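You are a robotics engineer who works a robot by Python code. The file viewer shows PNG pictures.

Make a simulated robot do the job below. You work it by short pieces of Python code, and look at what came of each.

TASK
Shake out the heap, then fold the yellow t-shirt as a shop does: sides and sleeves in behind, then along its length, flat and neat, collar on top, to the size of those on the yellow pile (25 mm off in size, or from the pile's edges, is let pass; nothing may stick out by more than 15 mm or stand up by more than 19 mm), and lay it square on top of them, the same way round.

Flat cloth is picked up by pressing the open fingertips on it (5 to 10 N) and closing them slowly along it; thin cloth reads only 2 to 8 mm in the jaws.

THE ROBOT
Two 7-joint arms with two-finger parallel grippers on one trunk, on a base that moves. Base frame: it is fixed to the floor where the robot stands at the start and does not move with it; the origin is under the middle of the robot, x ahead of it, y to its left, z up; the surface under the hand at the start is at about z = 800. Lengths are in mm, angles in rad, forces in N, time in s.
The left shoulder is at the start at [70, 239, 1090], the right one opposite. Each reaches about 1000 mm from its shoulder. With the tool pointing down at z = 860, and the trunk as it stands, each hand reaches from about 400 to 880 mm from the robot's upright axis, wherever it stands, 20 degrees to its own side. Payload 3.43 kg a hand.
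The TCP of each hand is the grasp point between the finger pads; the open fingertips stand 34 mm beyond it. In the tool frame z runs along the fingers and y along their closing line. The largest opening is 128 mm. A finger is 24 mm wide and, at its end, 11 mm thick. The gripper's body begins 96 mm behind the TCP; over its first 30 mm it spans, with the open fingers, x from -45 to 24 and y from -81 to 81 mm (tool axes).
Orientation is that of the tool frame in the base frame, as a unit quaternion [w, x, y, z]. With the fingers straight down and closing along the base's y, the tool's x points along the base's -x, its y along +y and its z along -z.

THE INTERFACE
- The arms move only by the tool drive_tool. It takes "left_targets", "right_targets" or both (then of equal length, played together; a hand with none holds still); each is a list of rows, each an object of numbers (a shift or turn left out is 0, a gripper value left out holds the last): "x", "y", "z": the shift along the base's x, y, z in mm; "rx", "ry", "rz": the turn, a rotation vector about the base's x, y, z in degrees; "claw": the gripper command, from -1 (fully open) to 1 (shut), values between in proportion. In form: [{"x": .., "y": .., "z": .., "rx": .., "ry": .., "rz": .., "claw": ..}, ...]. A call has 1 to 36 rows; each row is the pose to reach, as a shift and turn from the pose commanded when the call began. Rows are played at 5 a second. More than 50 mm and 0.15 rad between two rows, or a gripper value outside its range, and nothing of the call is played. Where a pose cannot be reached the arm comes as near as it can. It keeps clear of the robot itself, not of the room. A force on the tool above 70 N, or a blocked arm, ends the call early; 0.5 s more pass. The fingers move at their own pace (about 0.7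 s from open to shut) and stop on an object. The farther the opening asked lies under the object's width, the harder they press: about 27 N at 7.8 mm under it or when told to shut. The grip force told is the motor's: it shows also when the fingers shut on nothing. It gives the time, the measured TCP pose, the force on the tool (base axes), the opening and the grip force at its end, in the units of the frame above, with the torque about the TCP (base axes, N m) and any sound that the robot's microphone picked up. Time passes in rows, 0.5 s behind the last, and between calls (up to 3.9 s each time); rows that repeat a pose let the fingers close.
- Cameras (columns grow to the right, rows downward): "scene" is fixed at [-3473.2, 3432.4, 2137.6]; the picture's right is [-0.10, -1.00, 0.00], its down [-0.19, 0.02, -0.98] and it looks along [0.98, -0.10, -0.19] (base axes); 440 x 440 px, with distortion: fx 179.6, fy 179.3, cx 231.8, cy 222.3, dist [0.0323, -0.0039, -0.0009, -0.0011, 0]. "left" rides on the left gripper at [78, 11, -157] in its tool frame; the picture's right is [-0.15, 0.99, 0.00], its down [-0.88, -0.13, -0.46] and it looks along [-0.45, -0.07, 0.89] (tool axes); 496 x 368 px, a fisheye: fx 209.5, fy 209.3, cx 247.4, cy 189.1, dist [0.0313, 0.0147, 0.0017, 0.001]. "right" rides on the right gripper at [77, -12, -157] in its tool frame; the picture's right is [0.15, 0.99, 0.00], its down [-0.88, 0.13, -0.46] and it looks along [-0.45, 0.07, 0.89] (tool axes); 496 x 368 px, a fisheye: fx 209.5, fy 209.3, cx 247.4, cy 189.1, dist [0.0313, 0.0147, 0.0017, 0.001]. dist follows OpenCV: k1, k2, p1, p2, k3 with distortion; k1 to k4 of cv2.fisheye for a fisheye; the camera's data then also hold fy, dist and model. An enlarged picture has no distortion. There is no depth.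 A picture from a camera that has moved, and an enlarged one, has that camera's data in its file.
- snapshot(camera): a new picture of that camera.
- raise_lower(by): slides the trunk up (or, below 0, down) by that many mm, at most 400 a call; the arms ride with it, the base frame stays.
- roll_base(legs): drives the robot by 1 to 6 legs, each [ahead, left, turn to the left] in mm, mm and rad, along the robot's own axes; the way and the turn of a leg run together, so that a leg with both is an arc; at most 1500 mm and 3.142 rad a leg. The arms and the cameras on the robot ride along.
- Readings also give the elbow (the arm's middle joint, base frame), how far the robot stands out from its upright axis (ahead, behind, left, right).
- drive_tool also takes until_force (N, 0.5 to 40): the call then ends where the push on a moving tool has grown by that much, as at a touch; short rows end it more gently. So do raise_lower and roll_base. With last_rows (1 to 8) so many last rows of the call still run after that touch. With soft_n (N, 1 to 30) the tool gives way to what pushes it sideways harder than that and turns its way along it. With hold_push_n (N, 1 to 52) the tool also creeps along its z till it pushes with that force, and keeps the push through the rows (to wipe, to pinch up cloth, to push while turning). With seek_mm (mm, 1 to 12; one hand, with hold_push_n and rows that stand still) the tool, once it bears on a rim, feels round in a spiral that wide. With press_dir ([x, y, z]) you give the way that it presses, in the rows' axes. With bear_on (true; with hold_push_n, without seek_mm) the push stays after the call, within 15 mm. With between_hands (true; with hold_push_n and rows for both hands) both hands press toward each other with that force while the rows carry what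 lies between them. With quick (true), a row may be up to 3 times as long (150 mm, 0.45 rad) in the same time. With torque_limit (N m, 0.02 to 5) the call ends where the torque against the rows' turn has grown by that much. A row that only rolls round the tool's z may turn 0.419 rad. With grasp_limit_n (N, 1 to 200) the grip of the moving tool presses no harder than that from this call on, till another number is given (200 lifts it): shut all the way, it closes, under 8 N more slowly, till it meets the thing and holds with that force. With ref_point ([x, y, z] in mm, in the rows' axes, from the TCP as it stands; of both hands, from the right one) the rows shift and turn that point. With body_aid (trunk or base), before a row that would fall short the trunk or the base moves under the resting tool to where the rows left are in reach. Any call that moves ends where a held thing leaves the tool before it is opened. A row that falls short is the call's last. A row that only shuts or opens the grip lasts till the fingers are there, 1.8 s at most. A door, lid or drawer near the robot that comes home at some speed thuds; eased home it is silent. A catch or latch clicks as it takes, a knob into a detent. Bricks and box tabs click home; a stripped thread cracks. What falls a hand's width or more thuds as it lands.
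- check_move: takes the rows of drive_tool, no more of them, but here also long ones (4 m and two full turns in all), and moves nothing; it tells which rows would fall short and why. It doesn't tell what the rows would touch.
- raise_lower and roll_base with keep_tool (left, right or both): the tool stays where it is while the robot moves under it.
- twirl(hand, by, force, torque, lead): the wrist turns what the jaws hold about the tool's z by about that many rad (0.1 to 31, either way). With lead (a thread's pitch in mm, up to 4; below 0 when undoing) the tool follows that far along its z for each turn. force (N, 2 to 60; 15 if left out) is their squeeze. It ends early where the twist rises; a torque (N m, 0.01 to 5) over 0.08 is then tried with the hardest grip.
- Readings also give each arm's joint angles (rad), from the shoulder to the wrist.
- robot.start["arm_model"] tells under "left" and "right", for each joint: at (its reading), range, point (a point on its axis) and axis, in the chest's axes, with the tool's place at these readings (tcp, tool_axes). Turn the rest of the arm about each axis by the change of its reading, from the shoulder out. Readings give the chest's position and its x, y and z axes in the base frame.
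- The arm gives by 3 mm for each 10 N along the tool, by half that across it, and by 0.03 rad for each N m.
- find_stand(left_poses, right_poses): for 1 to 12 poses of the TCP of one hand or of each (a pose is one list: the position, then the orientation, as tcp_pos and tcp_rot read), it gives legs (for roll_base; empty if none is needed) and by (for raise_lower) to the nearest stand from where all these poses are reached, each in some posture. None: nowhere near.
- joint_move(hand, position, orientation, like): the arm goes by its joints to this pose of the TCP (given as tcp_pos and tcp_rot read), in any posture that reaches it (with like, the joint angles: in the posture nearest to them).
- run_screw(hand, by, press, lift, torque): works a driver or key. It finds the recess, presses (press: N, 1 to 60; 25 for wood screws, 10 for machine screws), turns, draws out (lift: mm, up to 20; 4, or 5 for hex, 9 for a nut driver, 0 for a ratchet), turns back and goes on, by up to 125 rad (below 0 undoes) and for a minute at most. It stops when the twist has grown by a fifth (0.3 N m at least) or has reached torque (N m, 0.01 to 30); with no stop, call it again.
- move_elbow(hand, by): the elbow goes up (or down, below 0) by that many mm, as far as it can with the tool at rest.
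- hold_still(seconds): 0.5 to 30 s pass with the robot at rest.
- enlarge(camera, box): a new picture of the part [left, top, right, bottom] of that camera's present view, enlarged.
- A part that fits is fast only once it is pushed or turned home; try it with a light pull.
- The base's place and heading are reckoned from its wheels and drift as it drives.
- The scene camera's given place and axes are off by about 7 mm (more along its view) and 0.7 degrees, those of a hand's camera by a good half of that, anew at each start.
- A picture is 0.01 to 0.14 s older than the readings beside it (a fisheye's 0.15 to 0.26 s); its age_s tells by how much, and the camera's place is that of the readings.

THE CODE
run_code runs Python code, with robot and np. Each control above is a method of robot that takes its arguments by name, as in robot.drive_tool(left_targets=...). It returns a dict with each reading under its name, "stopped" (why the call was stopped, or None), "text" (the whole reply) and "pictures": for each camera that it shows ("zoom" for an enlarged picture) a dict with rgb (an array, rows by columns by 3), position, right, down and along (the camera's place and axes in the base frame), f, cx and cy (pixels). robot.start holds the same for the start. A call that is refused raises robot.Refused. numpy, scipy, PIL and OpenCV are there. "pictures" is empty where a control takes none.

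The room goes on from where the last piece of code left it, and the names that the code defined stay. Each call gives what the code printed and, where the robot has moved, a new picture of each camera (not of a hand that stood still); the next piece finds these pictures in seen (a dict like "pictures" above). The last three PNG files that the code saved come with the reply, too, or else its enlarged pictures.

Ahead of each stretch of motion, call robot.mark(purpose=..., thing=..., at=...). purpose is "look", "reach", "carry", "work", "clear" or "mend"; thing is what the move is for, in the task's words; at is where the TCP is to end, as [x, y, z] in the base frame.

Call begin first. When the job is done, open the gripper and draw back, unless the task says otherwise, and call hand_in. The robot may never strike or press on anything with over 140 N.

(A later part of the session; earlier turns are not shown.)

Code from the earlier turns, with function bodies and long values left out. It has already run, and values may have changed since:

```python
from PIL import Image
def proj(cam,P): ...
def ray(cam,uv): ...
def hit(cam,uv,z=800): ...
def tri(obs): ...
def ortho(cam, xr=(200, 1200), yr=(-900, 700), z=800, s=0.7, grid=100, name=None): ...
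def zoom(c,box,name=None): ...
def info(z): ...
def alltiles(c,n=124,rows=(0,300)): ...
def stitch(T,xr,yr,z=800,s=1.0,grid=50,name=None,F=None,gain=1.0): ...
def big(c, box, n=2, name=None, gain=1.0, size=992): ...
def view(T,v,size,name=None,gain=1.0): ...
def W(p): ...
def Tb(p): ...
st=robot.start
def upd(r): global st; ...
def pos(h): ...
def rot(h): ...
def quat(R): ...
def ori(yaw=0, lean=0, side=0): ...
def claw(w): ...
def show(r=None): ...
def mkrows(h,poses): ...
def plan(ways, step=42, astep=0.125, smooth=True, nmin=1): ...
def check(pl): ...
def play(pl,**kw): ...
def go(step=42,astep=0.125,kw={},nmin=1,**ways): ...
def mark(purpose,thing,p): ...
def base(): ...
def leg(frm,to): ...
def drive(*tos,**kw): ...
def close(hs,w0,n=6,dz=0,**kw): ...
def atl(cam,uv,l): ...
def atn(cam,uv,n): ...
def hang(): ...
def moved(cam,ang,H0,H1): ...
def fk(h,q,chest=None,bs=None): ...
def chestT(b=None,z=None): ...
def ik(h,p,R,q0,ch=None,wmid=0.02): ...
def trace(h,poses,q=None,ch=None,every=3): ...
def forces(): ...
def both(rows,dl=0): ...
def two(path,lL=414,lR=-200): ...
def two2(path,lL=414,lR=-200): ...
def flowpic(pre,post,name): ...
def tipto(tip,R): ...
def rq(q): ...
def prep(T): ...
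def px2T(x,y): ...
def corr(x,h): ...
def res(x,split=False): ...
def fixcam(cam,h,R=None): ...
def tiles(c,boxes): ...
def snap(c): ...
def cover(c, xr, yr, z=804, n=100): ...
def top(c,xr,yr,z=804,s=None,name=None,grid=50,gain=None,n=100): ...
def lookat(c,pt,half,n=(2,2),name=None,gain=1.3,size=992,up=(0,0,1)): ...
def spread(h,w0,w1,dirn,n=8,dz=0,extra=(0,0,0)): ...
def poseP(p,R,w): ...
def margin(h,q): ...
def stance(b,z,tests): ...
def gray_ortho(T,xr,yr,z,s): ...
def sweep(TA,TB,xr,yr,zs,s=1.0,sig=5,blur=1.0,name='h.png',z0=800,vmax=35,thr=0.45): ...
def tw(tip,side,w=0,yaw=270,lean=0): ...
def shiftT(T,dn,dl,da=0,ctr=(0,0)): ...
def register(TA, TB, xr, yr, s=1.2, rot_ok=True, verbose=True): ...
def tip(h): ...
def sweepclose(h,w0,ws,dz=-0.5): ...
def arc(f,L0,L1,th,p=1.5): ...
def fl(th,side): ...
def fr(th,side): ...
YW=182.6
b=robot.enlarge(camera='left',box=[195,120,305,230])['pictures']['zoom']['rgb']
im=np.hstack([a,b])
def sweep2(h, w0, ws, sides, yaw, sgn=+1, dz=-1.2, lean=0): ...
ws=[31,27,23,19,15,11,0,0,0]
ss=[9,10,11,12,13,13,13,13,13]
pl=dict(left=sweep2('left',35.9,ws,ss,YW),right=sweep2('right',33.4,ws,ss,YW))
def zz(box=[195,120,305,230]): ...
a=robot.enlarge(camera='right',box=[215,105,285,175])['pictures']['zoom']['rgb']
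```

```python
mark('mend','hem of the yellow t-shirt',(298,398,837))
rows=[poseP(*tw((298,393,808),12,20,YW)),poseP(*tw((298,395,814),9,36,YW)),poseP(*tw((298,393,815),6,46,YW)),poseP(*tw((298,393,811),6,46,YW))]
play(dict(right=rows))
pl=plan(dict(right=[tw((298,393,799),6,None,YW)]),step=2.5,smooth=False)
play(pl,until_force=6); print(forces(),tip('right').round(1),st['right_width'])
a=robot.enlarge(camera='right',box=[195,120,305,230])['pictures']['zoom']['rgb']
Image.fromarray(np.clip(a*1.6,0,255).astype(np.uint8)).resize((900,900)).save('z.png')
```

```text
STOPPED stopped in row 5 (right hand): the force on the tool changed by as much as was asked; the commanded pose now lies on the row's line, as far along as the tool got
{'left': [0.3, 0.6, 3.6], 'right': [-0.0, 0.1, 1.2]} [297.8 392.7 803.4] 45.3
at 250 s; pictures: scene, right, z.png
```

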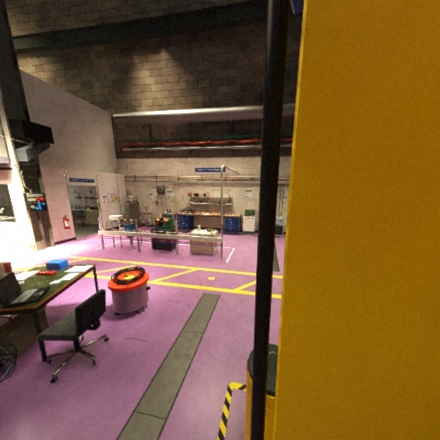

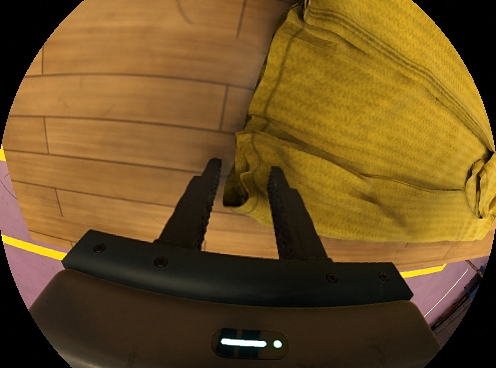

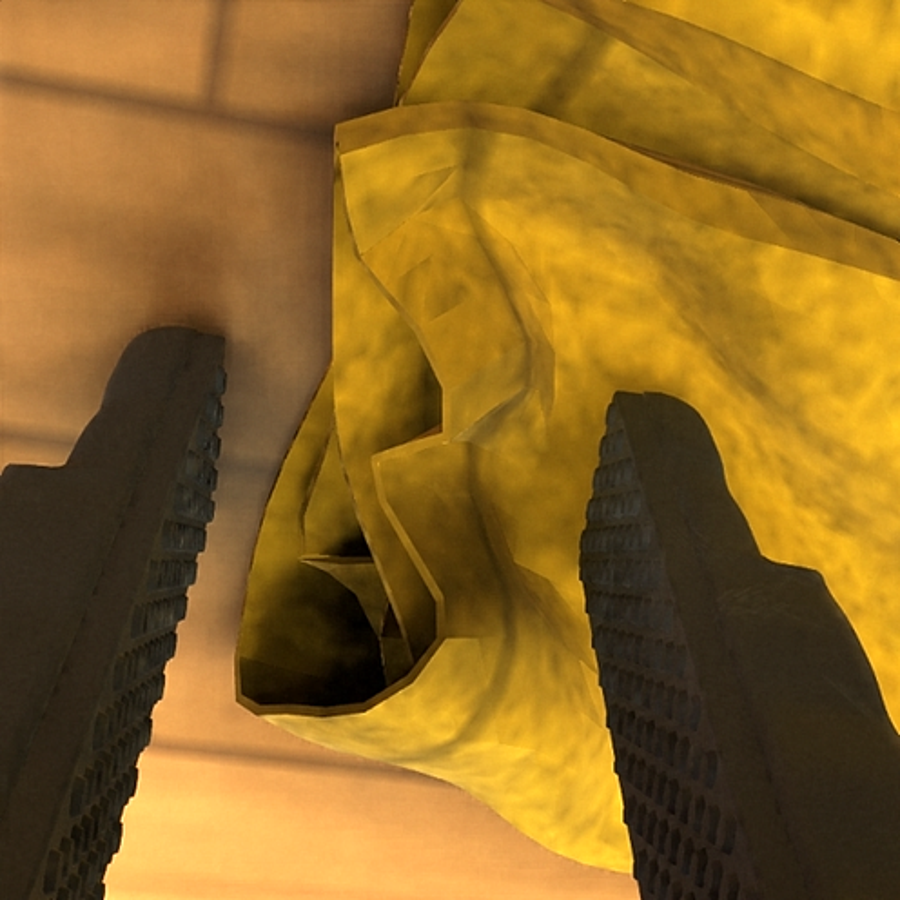

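```python
ws=[45.3,41,37,33,29,25,21,17,13,0,0,0];ss=[6,6,6,6.5,7,7.5,8,8,8,8,8,8]
rows=sweep2('right',45.3,ws,ss,YW,dz=-2.0); rows[0]=(rows[0][0],rows[0][1],None)
play(dict(right=rows),grasp_limit_n=12); show(); print(tip('right').round(1))
a=robot.enlarge(camera='right',box=[205,105,295,195])['pictures']['zoom']['rgb']
Image.fromarray(np.clip(a*1.6,0,255).astype(np.uint8)).resize((900,900)).save('z.png')
```

```text
t 252.9 stopped None base [-36.6, 252.1, -0.281] chest [-31.9, 255.0, 1249.3]
  left T [477.2 384.1 841.5] F [0.3, 0.3, 3.2] w 4.4 g 11.1 q [1.035, 0.656, -1.272, 1.773, -1.887, 1.408, 1.082] elb [ 276.  711. 1075.]
  right T [299.2 377.8 837.8] F [0.3, 0.6, 3.6] w 5.5 g 7.0 q [1.257, -0.126, -1.747, 1.696, -1.866, 1.62, 1.824] elb [ 362.   81. 1114.]
[299.4 372.9 804.1]
at 253 s; pictures: scene, right, z.png
```

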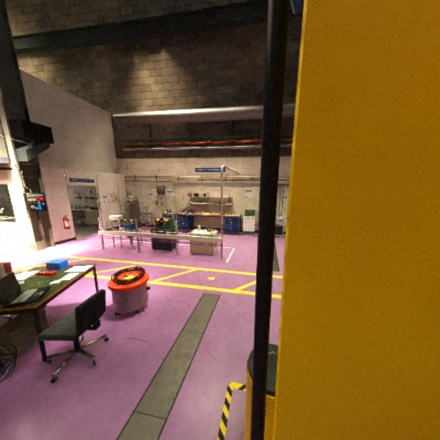

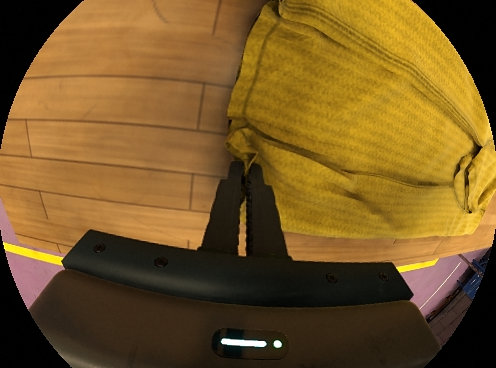

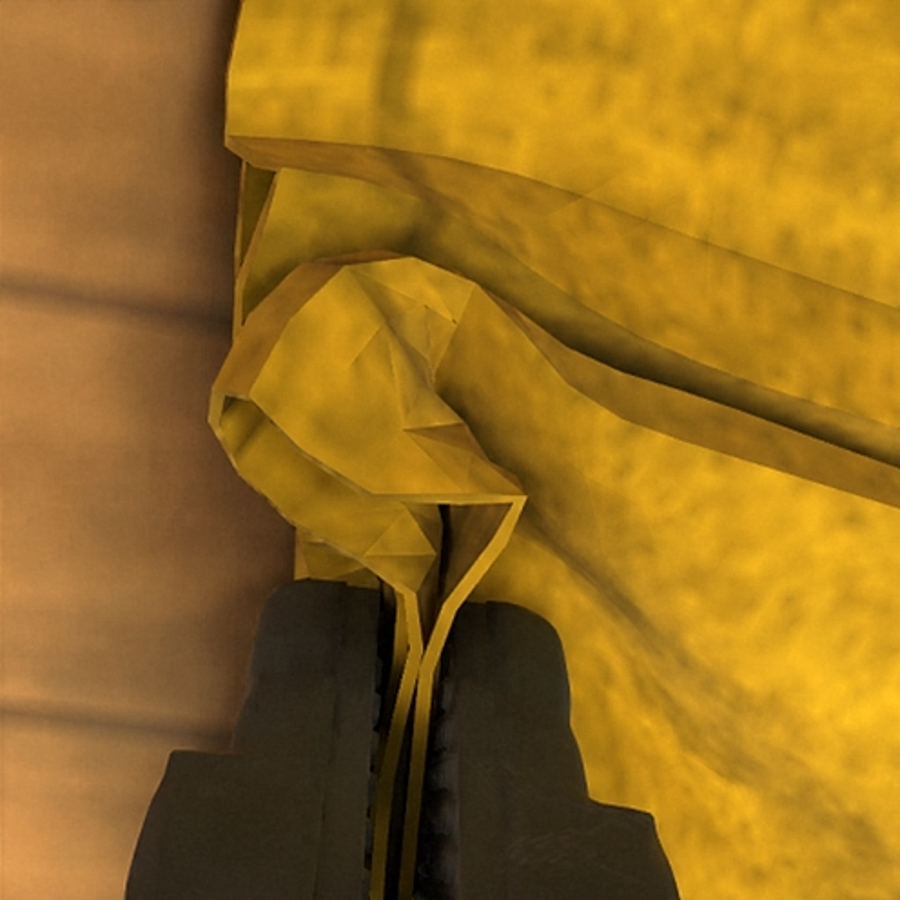

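```python
SK=np.radians(2.5); U=np.array([np.sin(SK),np.cos(SK),0]); V=np.array([np.cos(SK),-np.sin(SK),0])
P0={'left':np.array([476.5,376.5,0]),'right':np.array([299.,372.5,0])}
S0={h:float(P0[h]@U) for h in P0}; print(S0)
fF=90.0  # mirror line (outer loop ~ +5)
def fp(h,x,z,side,w=0,off=(0,0,0)):
    # x: signed share of the free length (1 at start, -1 at end) ; z: share of it as height
    L=S0[h]-fF; s=fF+x*L
    p=P0[h]+(s-S0[h])*U+[0,0,806+z*L]+np.array(off)
    return tw(p,side,w,YW)
up=[(0.96,0.13,16),(0.84,0.36,20),(0.68,0.58,18),(0.5,0.77,12),(0.33,0.88,6)]
dn=[(-0.5,0.77,-14),(-0.68,0.58,-24),(-0.84,0.36,-33),(-0.93,0.18,-40),(-0.96,0.07,-42)]
for ride in (200,):
    off=U*ride
    ways={h:[fp(h,*a) for a in up]+[fp(h,*a,off=off) for a in dn] for h in P0}
    pl=plan(ways); r=check(pl)
    for h in P0: trace(h,pl[h],every=3)
print(st['trunk travel left (down, up)'],st['stands out'])
```

```text
{'left': 396.92629350515205, 'right': 385.1876593614775}
19 rows: left hand would fall short: row 14, 15, 16, 17, 18, 19 (row 14: joint 2 at its end (1 is at the shoulder); short by 9.0 mm and 0.017 rad; no clear posture reaches the last pose from here; it does with the base 0.0 mm ahead and -200.0 to the left and the trunk moved by -300.0; with body_aid the robot looks for a place from which the rows are in reach)
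left 0 [476. 379. 858.] [ 1.07  0.66 -1.29  1.78 -1.85  1.39  1.09] 0.0 0.0
left 3 [473. 326. 966.] [ 1.26  0.62 -1.3   1.86 -1.68  1.4   1.22] 0.0 0.0
left 6 [ 470.  245. 1061.] [ 1.54  0.42 -1.42  1.78 -1.53  1.48  1.41] 0.0 0.0
left 9 [ 467.  153. 1098.] [ 1.79  0.08 -1.65  1.51 -1.35  1.54  1.46] 0.0 0.0
left 12 [ 464.   75. 1043.] [ 1.77 -0.32 -1.86  1.05 -1.29  1.7   1.36] 0.0 0.0
left 15 [461.  -5. 947.] [ 1.4  -0.4  -1.57  0.97 -1.86  1.87  1.38] 41.8 0.237
left 18 [460. -47. 853.] [ 1.22 -0.4  -1.57  0.97 -2.08  1.78  1.37] 76.7 0.446
right 0 [299. 374. 856.] [ 1.34 -0.16 -1.79  1.68 -1.77  1.62  1.84] 0.0 0.0
right 3 [296. 324. 961.] [ 1.66 -0.15 -1.83  1.82 -1.44  1.61  1.89] 0.0 0.0
right 6 [ 293.  246. 1052.] [ 1.9   0.09 -1.79  2.09 -1.3   1.48  1.87] 0.0 0.0
right 9 [ 290.  160. 1089.] [ 1.95  0.48 -1.74  2.33 -1.32  1.34  1.75] 0.0 0.0
right 12 [ 288.   90. 1035.] [ 1.72  0.91 -1.72  2.46 -1.51  1.14  1.49] 0.0 0.0
right 15 [285.  13. 943.] [ 1.39  1.25 -1.74  2.36 -1.53  0.88  0.95] 0.0 0.0
right 18 [284. -28. 852.] [ 1.09  1.31 -1.71  2.13 -1.28  0.68  0.4 ] 0.0 0.0
[-730.0, 210.0] [680.0, 300.0, 560.0, 300.0]
at 253 s; pictures: scene
```

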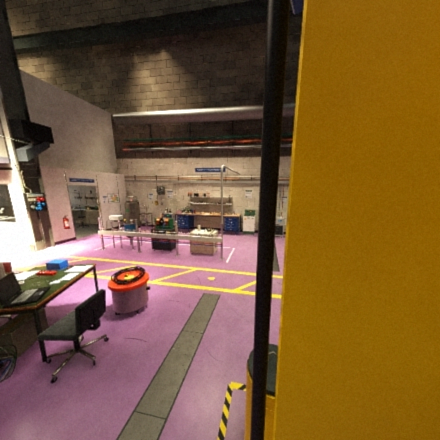

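```python
def T_(h,*a,**k): p,R,_=fp(h,*a,**k); return (h,p,R)
for topx,ts in ((0.0,-5),(0.0,-12),(0.1,0)):
  print('top',topx,ts)
  stance((-106,232,0),1249,[T_('left',topx,0.95,ts),T_('right',topx,0.95,ts)])
  for b in [(-106,-120,0),(-106,-160,0),(-106,-200,0),(-130,-160,0)]:
    for z in (1249,1150):
        stance(b,z,[T_('left',topx,0.95,ts),T_('right',topx,0.95,ts),T_('left',-0.96,0.07,-42),T_('right',-0.96,0.07,-42)])
```

```text
top 0.0 -5
(-106, 232, 0) 1249 [(0, 0.23, 2), (0, 0.1, 4)]
(-106, -120, 0) 1249 [(0, 0.5, 6), (0, 0.28, 2), (12, 0.0, 2), (0, 0.24, 4)]
(-106, -120, 0) 1150 [(0, 0.43, 6), (0, 0.3, 2), (8, 0.0, 6), (0, 0.09, 4)]
(-106, -160, 0) 1249 [(0, 0.48, 6), (0, 0.19, 2), (0, 0.0, 2), (0, 0.23, 4)]
(-106, -160, 0) 1150 [(0, 0.41, 6), (0, 0.2, 2), (0, 0.02, 2), (0, 0.09, 4)]
(-106, -200, 0) 1249 [(0, 0.46, 6), (0, 0.09, 2), (0, 0.1, 2), (0, 0.24, 4)]
(-106, -200, 0) 1150 [(0, 0.38, 6), (0, 0.11, 2), (0, 0.11, 2), (0, 0.1, 4)]
(-130, -160, 0) 1249 [(0, 0.48, 6), (0, 0.2, 2), (1, 0.0, 2), (0, 0.3, 4)]
(-130, -160, 0) 1150 [(0, 0.4, 6), (0, 0.2, 2), (0, 0.0, 2), (0, 0.16, 4)]
top 0.0 -12
(-106, 232, 0) 1249 [(0, 0.14, 2), (0, 0.09, 4)]
(-106, -120, 0) 1249 [(0, 0.46, 6), (0, 0.35, 2), (12, 0.0, 2), (0, 0.24, 4)]
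(-106, -120, 0) 1150 [(0, 0.39, 6), (0, 0.37, 2), (8, 0.0, 6), (0, 0.09, 4)]
(-106, -160, 0) 1249 [(0, 0.44, 6), (0, 0.26, 2), (0, 0.0, 2), (0, 0.23, 4)]
(-106, -160, 0) 1150 [(0, 0.37, 6), (0, 0.28, 2), (0, 0.02, 2), (0, 0.09, 4)]
(-106, -200, 0) 1249 [(0, 0.42, 6), (0, 0.17, 2), (0, 0.1, 2), (0, 0.24, 4)]
(-106, -200, 0) 1150 [(0, 0.35, 6), (0, 0.18, 2), (0, 0.11, 2), (0, 0.1, 4)]
(-130, -160, 0) 1249 [(0, 0.44, 6), (0, 0.27, 2), (1, 0.0, 2), (0, 0.3, 4)]
(-130, -160, 0) 1150 [(0, 0.37, 6), (0, 0.28, 2), (0, 0.0, 2), (0, 0.16, 4)]
top 0.1 0
(-106, 232, 0) 1249 [(0, 0.36, 2), (0, 0.14, 4)]
(-106, -120, 0) 1249 [(0, 0.52, 6), (0, 0.16, 2), (12, 0.0, 2), (0, 0.24, 4)]
(-106, -120, 0) 1150 [(0, 0.44, 6), (0, 0.17, 2), (8, 0.0, 6), (0, 0.09, 4)]
(-106, -160, 0) 1249 [(0, 0.49, 6), (0, 0.06, 2), (0, 0.0, 2), (0, 0.23, 4)]
(-106, -160, 0) 1150 [(0, 0.41, 6), (0, 0.07, 2), (0, 0.02, 2), (0, 0.09, 4)]
(-106, -200, 0) 1249 [(0, 0.47, 6), (6, 0.0, 2), (0, 0.1, 2), (0, 0.24, 4)]
(-106, -200, 0) 1150 [(0, 0.38, 6), (5, 0.0, 2), (0, 0.11, 2), (0, 0.1, 4)]
(-130, -160, 0) 1249 [(0, 0.49, 6), (0, 0.07, 2), (1, 0.0, 2), (0, 0.3, 4)]
(-130, -160, 0) 1150 [(0, 0.41, 6), (0, 0.07, 2), (0, 0.0, 2), (0, 0.16, 4)]
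at 253 s; pictures: none, as the robot has not moved
```

```python
mark('work','yellow t-shirt: fold along its length',(365,85,1120))
up1=[(0.97,0.12,16),(0.86,0.33,20)]
pl=plan({h:[fp(h,*a) for a in up1] for h in P0},step=32); play(pl); show()
zz([165,70,345,250])
```

```text
t 254.7 stopped None base [-36.6, 252.1, -0.281] chest [-31.2, 254.9, 1248.7]
  left T [473.7 345.8 937.9] F [-0.1, 0.2, 0.6] w 4.4 g 11.4 q [1.121, 0.648, -1.175, 1.869, -1.749, 1.454, 1.169] elb [ 292.  709. 1104.]
  right T [296.3 342.8 934.8] F [-0.5, -0.9, -0.3] w 4.1 g 12.1 q [1.51, -0.173, -1.761, 1.759, -1.559, 1.735, 1.895] elb [ 379.  100. 1217.]
at 255 s; pictures: scene, right, left, z.png
```

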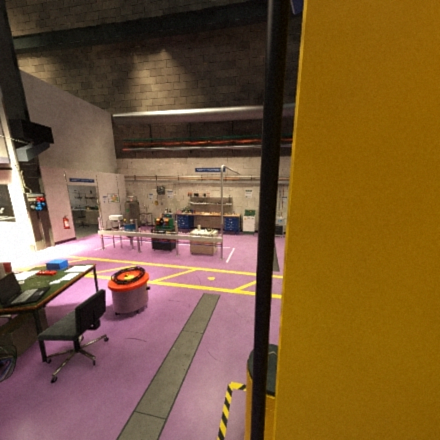

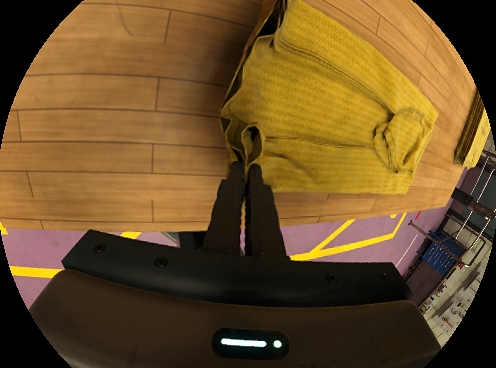

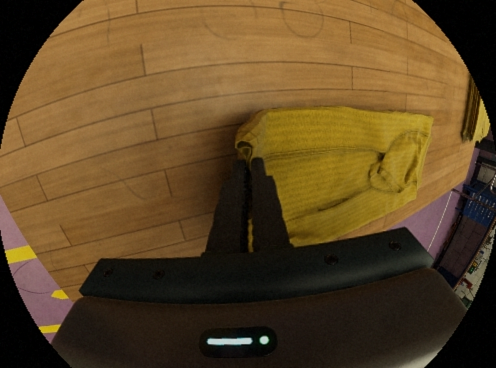

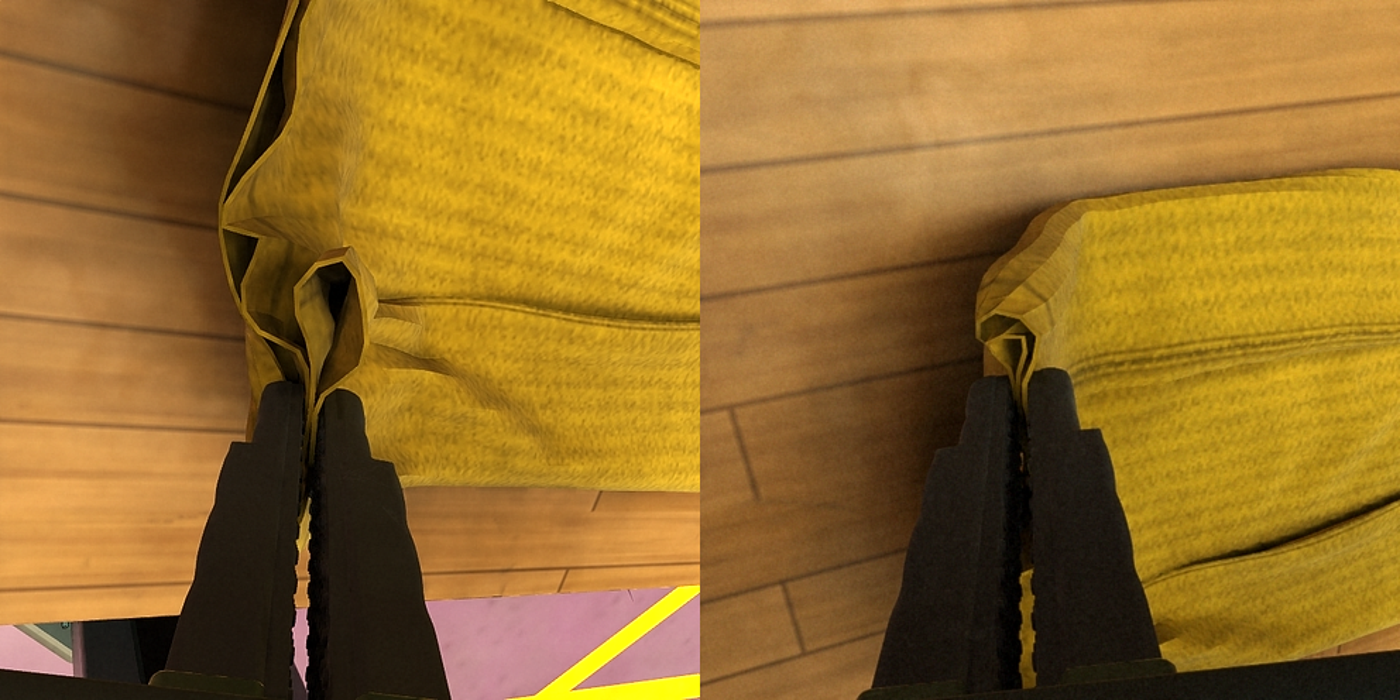

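```python
up2=[(0.68,0.56,17),(0.48,0.75,11),(0.25,0.89,3),(0.0,0.94,-8)]
pl=plan({h:[fp(h,*a) for a in up2] for h in P0},step=34); r=check(pl)
if 'every row' in r['text']:
    play(pl); show()
    TR=top('right',(180,600),(-350,250),z=806,grid=50); TL=top('left',(180,600),(-350,250),z=806,grid=50)
```

```text
12 rows: every row is in reach
t 258.9 stopped None base [-36.6, 252.1, -0.281] chest [-32.4, 251.1, 1250.0]
  left T [ 463.3   64.3 1128.1] F [-0.5, 0.0, -0.3] w 4.1 g 11.2 q [1.773, -0.199, -1.534, 1.187, -1.41, 1.777, 1.433] elb [ 367.  358. 1335.]
  right T [ 287.1   73.2 1116.2] F [0.7, 0.1, -0.1] w 4.1 g 11.4 q [1.714, 0.805, -1.37, 2.428, -1.279, 1.555, 1.606] elb [ 280. -291. 1302.]
at 260 s; pictures: scene, right, left, r.png, l.png
```

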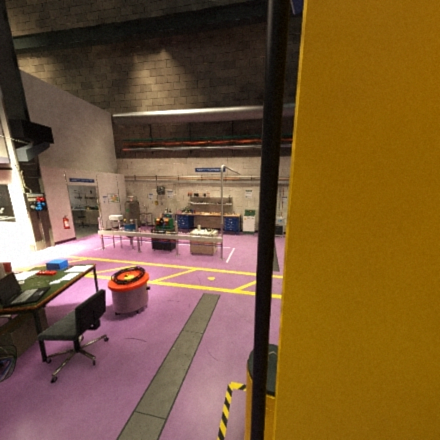

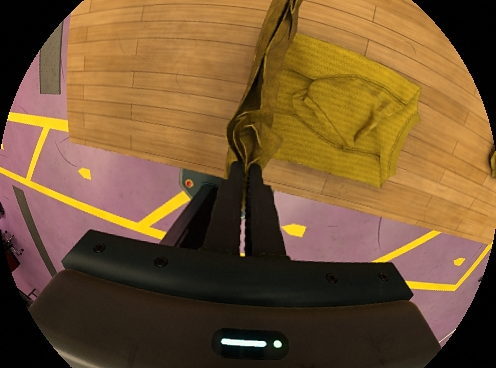

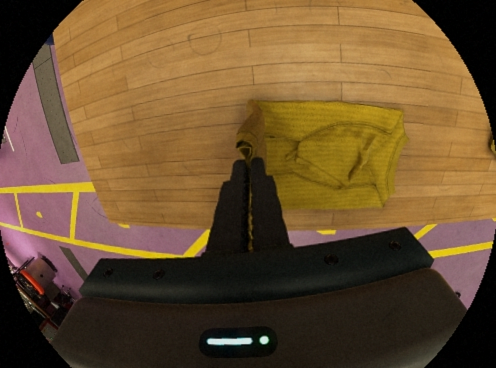

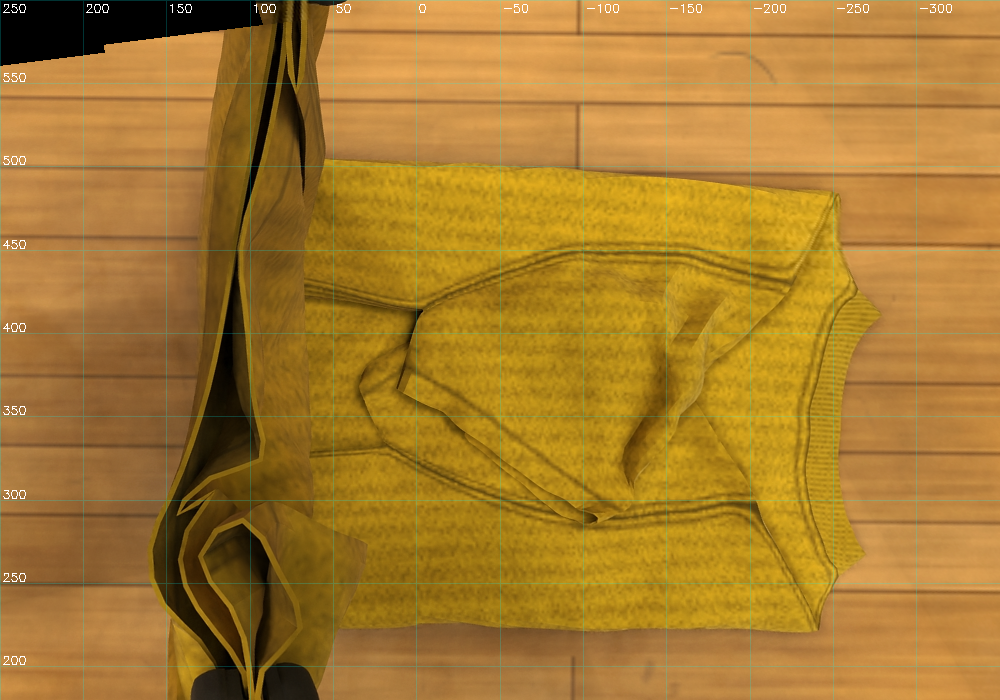

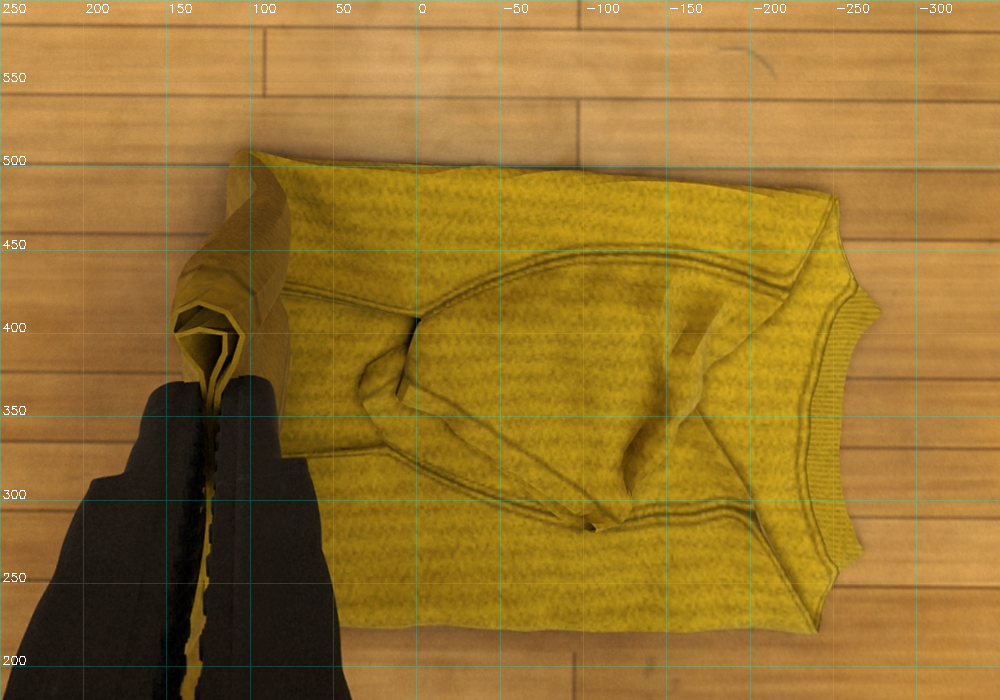

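```python
mark('work','yellow t-shirt: fold along its length',(360,-225,850))
drive((-115,-195,0),keep_tool='both'); show(); print(tip('left').round(1),tip('right').round(1))
```

```text
base T [-1.12718e+02 -2.06332e+02  1.00000e-03]
t 268.9 stopped None base [-166.1, -166.4, -0.284] chest [-161.7, -164.5, 1249.9]
  left T [ 465.6   53.9 1128.4] F [-0.2, -0.1, -0.1] w 4.1 g 10.8 q [1.765, 0.754, -1.529, 1.85, -1.45, 1.824, 1.138] elb [ 284.  304. 1316.]
  right T [ 289.    61.9 1116.6] F [0.8, -0.2, 0.2] w 4.1 g 11.5 q [1.763, -0.26, -1.468, 1.597, -1.422, 1.482, 1.824] elb [ 353. -303. 1331.]
[ 465.5   58.6 1094.7] [ 288.8   66.6 1082.9]
at 269 s; pictures: scene, right, left
```

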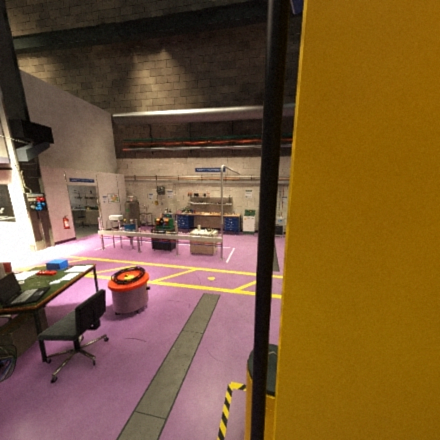

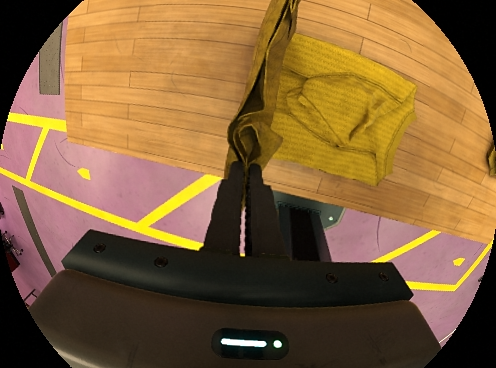

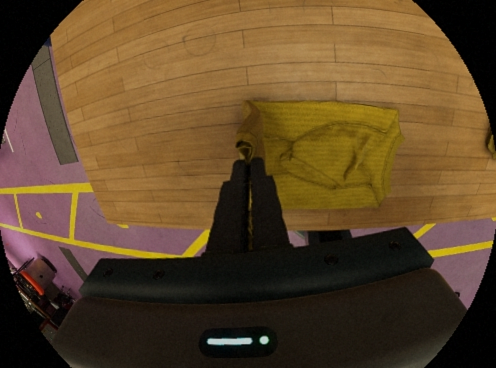

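```python
dn1=[(-0.25,0.89,-14),(-0.48,0.75,-20),(-0.68,0.56,-27),(-0.83,0.34,-34)]
pl=plan({h:[fp(h,*a) for a in dn1] for h in P0},step=34); r=check(pl)
if 'every row' in r['text']:
    play(pl); show()
    TR2=top('right',(180,600),(-350,250),z=806,grid=50); TL2=top('left',(180,600),(-350,250),z=806,grid=50)
```

```text
11 rows: every row is in reach
t 272.9 stopped None base [-166.1, -166.2, -0.284] chest [-162.4, -167.4, 1249.7]
  left T [ 452.4 -205.   938.7] F [-0.9, 0.3, -0.2] w 4.1 g 11.3 q [1.628, -0.08, -1.976, 1.396, -1.487, 1.77, 1.489] elb [ 381.  -30. 1262.]
  right T [ 275.9 -187.8  934.9] F [1.5, 0.9, 0.6] w 4.1 g 11.9 q [1.274, 0.585, -1.632, 2.351, -2.007, 1.004, 1.754] elb [ 313. -654. 1139.]
at 273 s; pictures: scene, right, left, r.png, l.png
```

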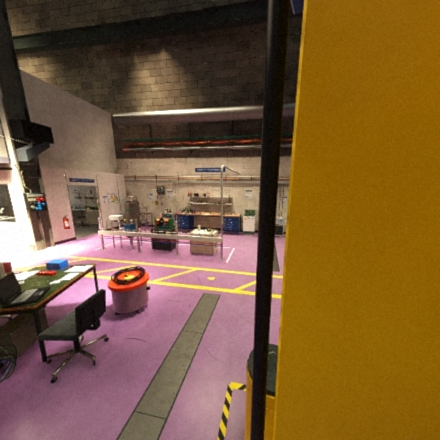

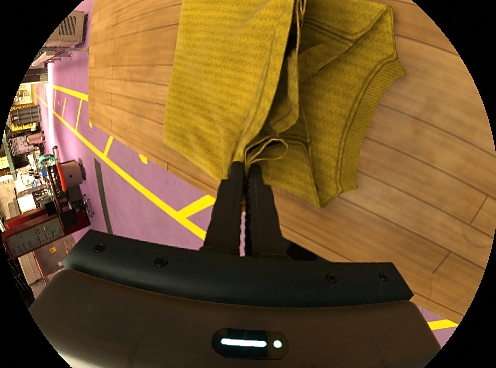

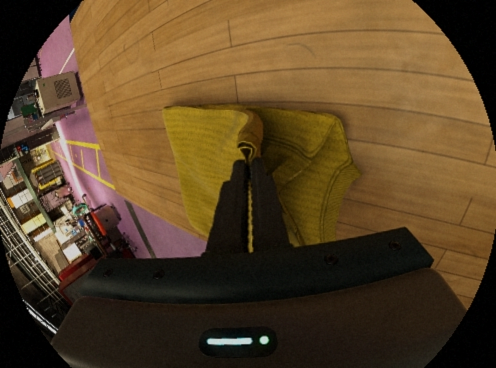

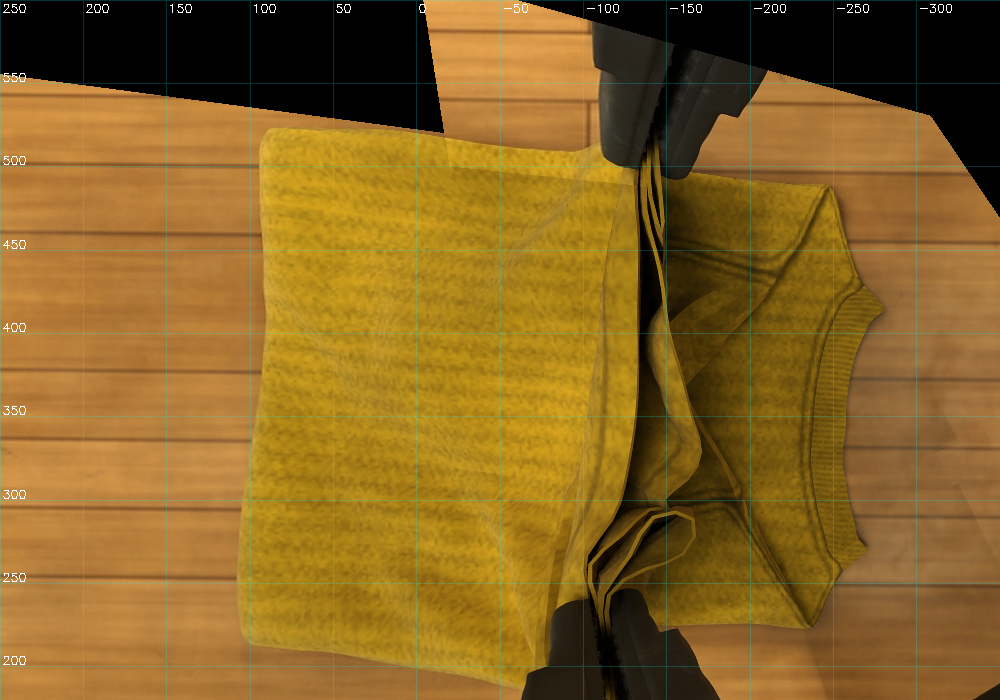

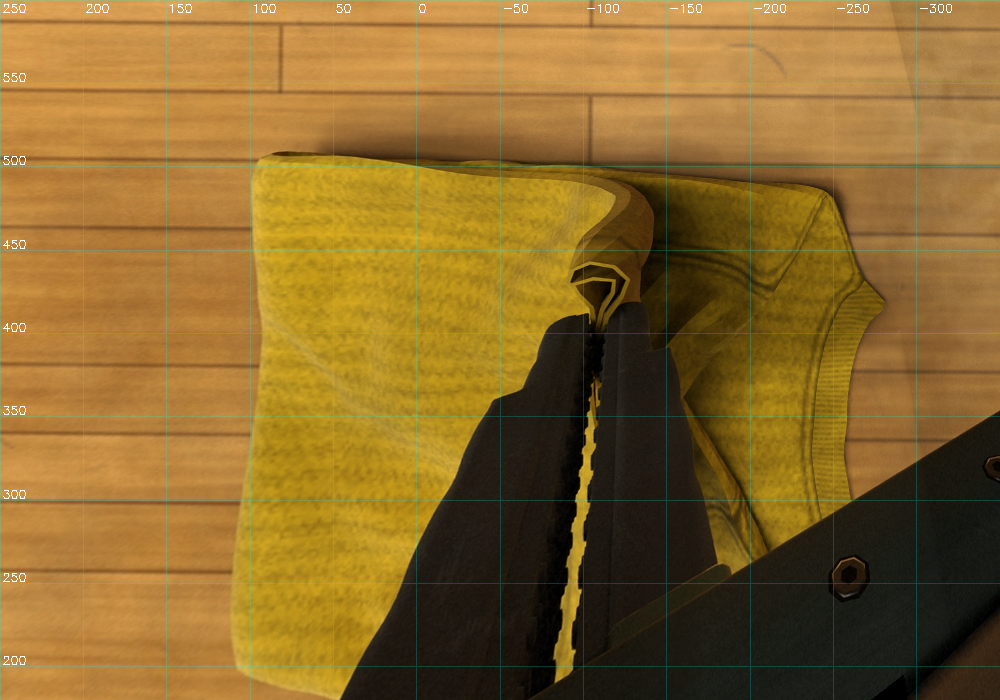

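```python
upd(robot.hold_still(seconds=0.5)) if False else None
print(st['time'],tip('left').round(1),tip('right').round(1))
off=(2,0,0)
dn2=[(-0.905,0.19,-39),(-0.95,0.075,-42)]
pl=plan({h:[fp(h,*a,off=off) for a in dn2] for h in P0},step=22); r=check(pl)
if 'every row' in r['text']:
    play(pl); show(); print(tip('left').round(1),tip('right').round(1))
    TR2=top('right',(180,560),(-320,150),z=812,grid=50); TL2=top('left',(180,560),(-320,150),z=812,grid=50)
```

```text
272.9 [ 451.5 -186.   910.5] [ 275.  -168.8  906.7]
6 rows: every row is in reach
t 274.8 stopped None base [-166.1, -166.3, -0.284] chest [-163.0, -168.1, 1249.9]
  left T [ 453.6 -244.3  854.8] F [-1.6, 0.3, 0.1] w 4.1 g 11.0 q [1.45, -0.297, -2.105, 1.037, -1.552, 1.806, 1.391] elb [ 352. -118. 1185.]
  right T [ 276.7 -225.4  853.2] F [1.9, 1.2, 1.2] w 4.1 g 12.0 q [1.082, 0.752, -1.705, 2.253, -2.096, 0.716, 1.489] elb [ 249. -714. 1089.]
[ 452.6 -221.4  829.6] [ 275.7 -202.6  828. ]
at 275 s; pictures: scene, right, left, r.png, l.png
```

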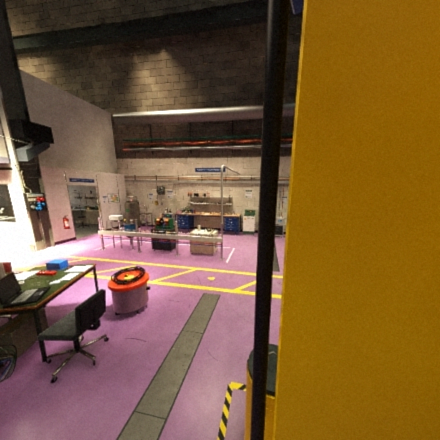

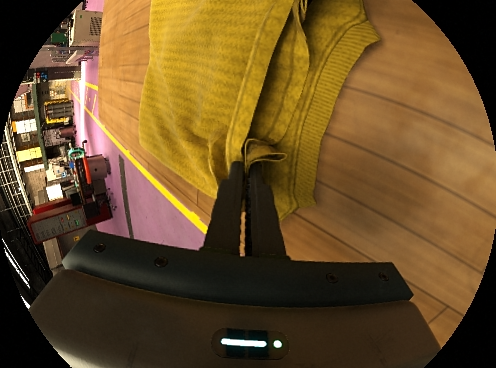

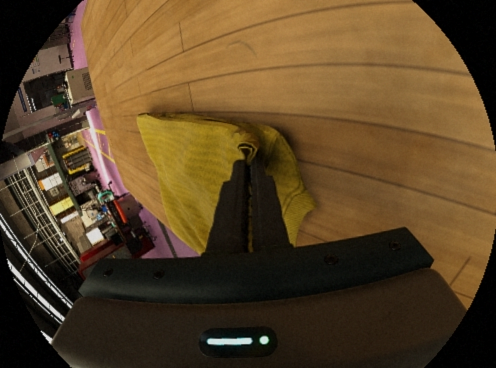

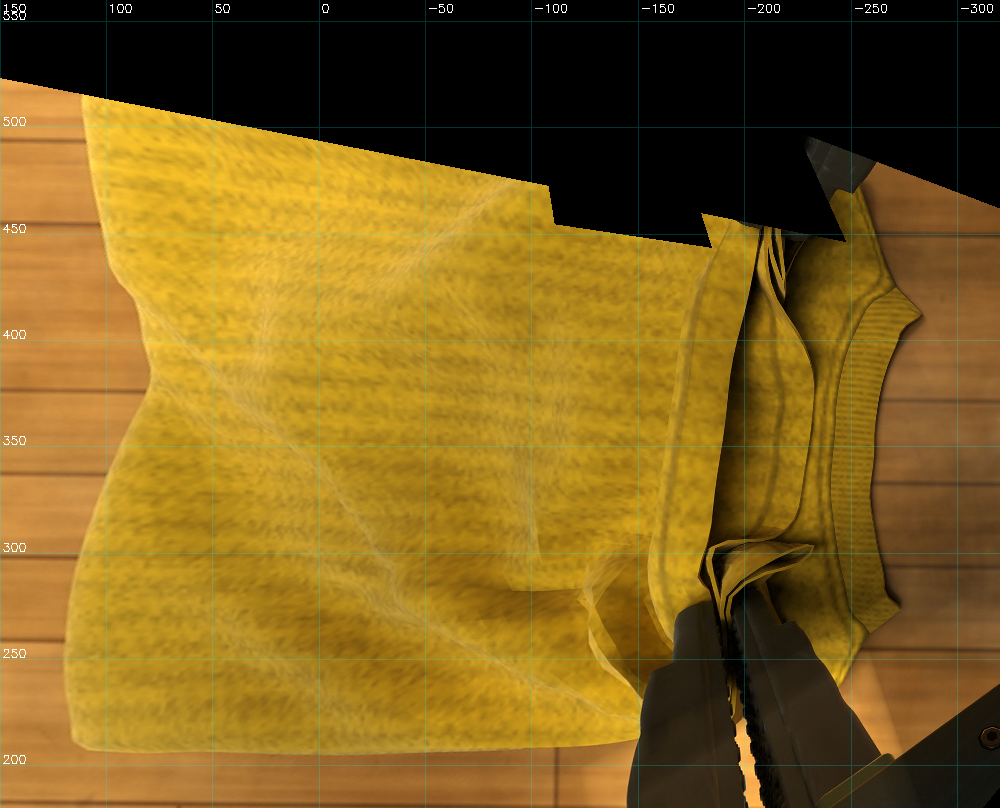

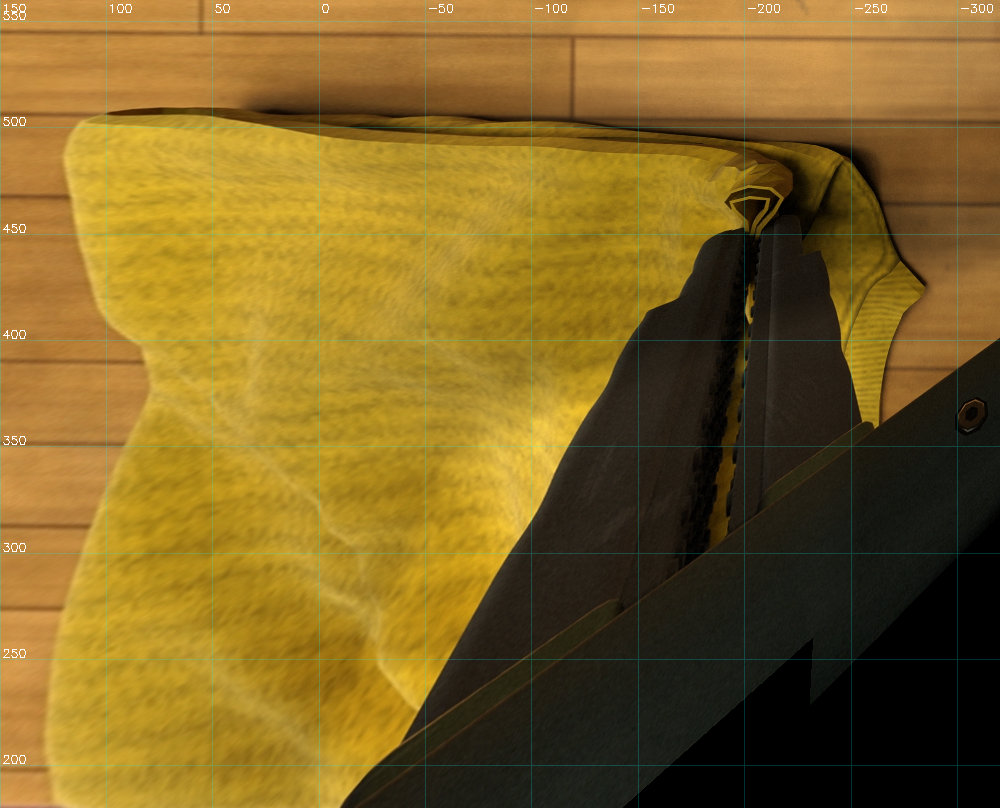

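```python
show(); zz([170,80,330,240])
v=lookat('right',(360,-150,820),(170,170),(3,3),'z2.png',gain=1.3)
```

```text
t 274.8 stopped None base [-166.1, -166.3, -0.284] chest [-163.0, -168.1, 1249.9]
  left T [ 453.6 -244.3  854.8] F [-1.6, 0.3, 0.1] w 4.1 g 11.0 q [1.45, -0.297, -2.105, 1.037, -1.552, 1.806, 1.391] elb [ 352. -118. 1185.]
  right T [ 276.7 -225.4  853.2] F [1.9, 1.2, 1.2] w 4.1 g 12.0 q [1.082, 0.752, -1.705, 2.253, -2.096, 0.716, 1.489] elb [ 249. -714. 1089.]
at 275 s; pictures: z.png, z2.png
```

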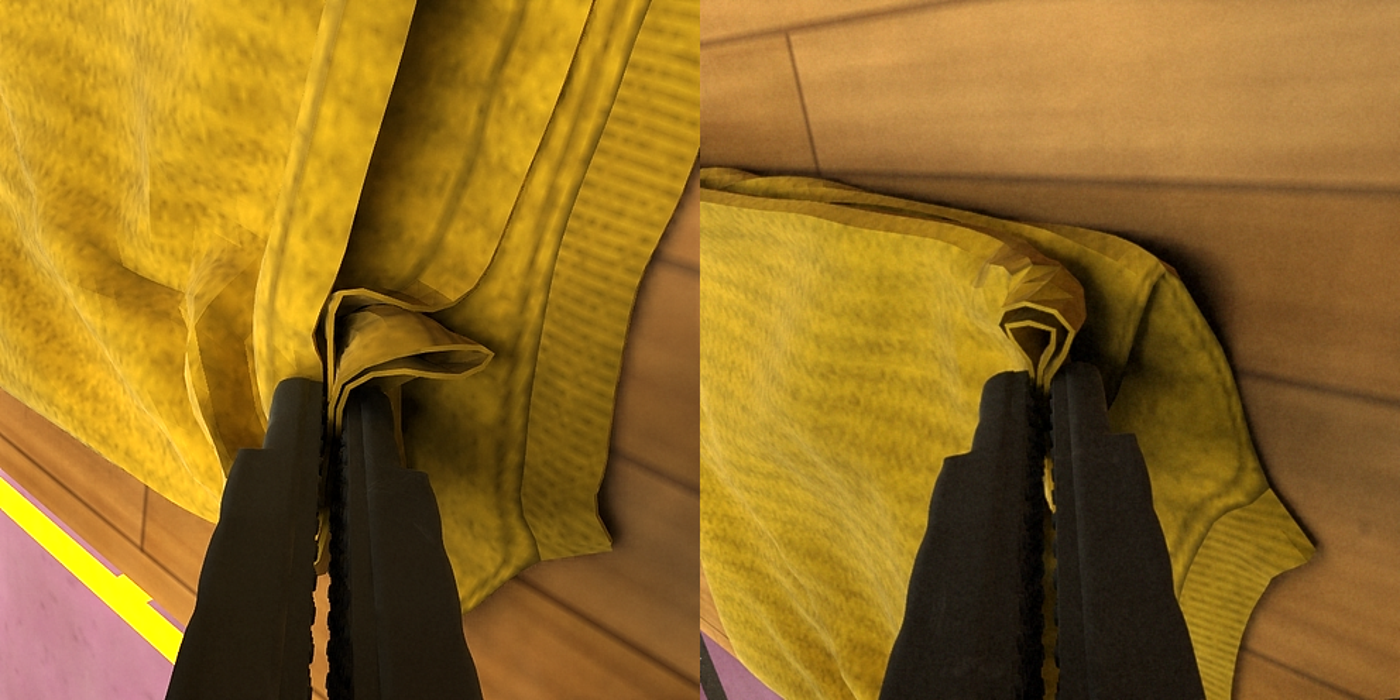

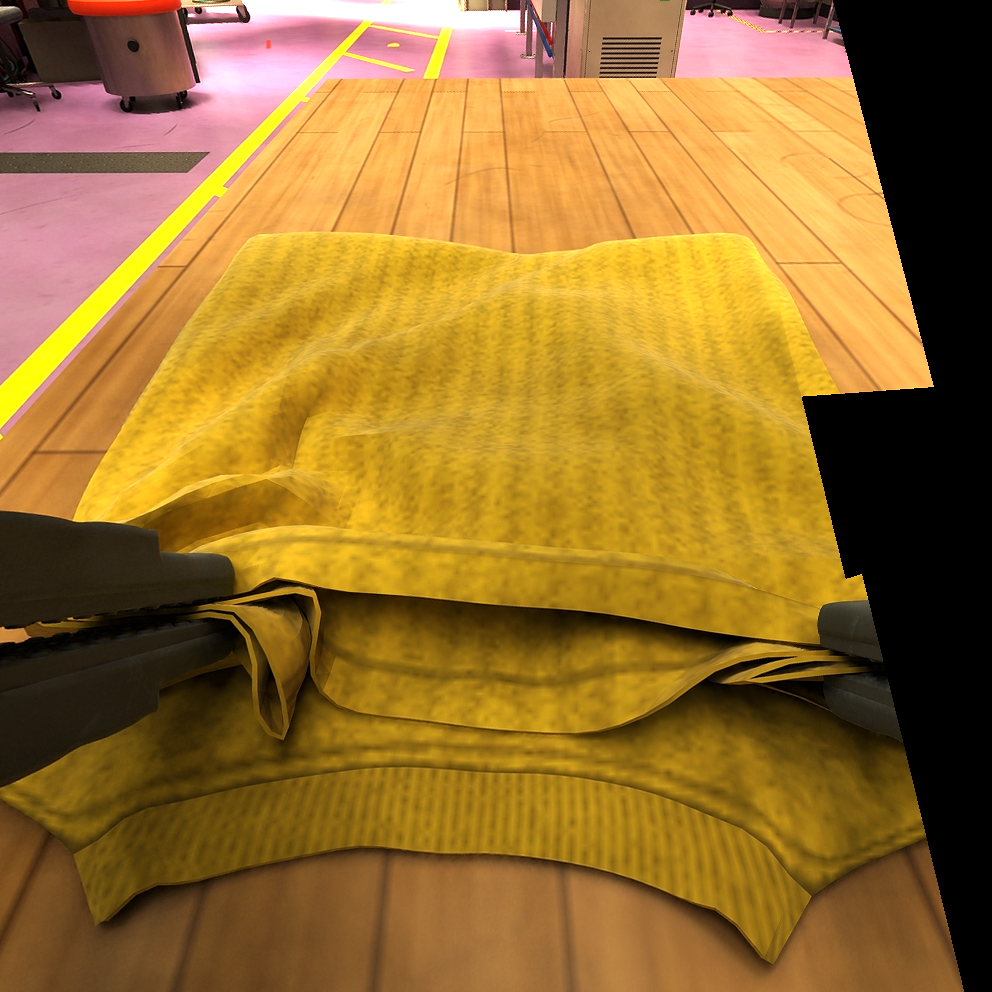

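```python
mark('clear','hem of the yellow t-shirt',(355,-245,915))
t0={h:tip(h) for h in P0}
rel=[((0,0,3),-42,14),((0,-3,5),-42,22),((0,-16,9),-42,22),((0,-32,19),-39,22),((0,-40,40),-31,30)]
pl={h:[poseP(*tw(t0[h]+d,s,w,YW)) for d,s,w in rel] for h in P0}
hov={'left':(462,-240,885),'right':(248,-230,885)}
for h in P0:
    a=t0[h]+rel[-1][0]
    for f,s,w in((0.4,-24,42),(0.8,-17,52),(1,-13,56)):
        pl[h].append(poseP(*tw(a+(np.array(hov[h])-a)*f+[0,0,6*np.sin(f*np.pi)],s,w,YW)))
r=check(pl)
if 'every row' in r['text']:
    play(pl); show()
    TR2=top('right',(180,560),(-320,150),z=815,grid=50); TL2=top('left',(180,560),(-320,150),z=815,grid=50)
```

```text
8 rows: every row is in reach
t 277.1 stopped None base [-166.1, -166.3, -0.284] chest [-162.5, -167.7, 1250.2]
  left T [ 462.1 -248.6  917.9] F [-0.7, 0.3, 0.0] w 56.4 g 0.1 q [1.581, 0.03, -1.862, 1.475, -1.553, 1.506, 1.489] elb [ 385.   16. 1246.]
  right T [ 248.7 -237.7  917.9] F [1.2, 0.3, 0.3] w 56.4 g 0.2 q [1.372, 0.478, -1.717, 2.414, -1.948, 1.335, 1.918] elb [ 342. -614. 1168.]
at 277 s; pictures: scene, right, left, r.png, l.png
```

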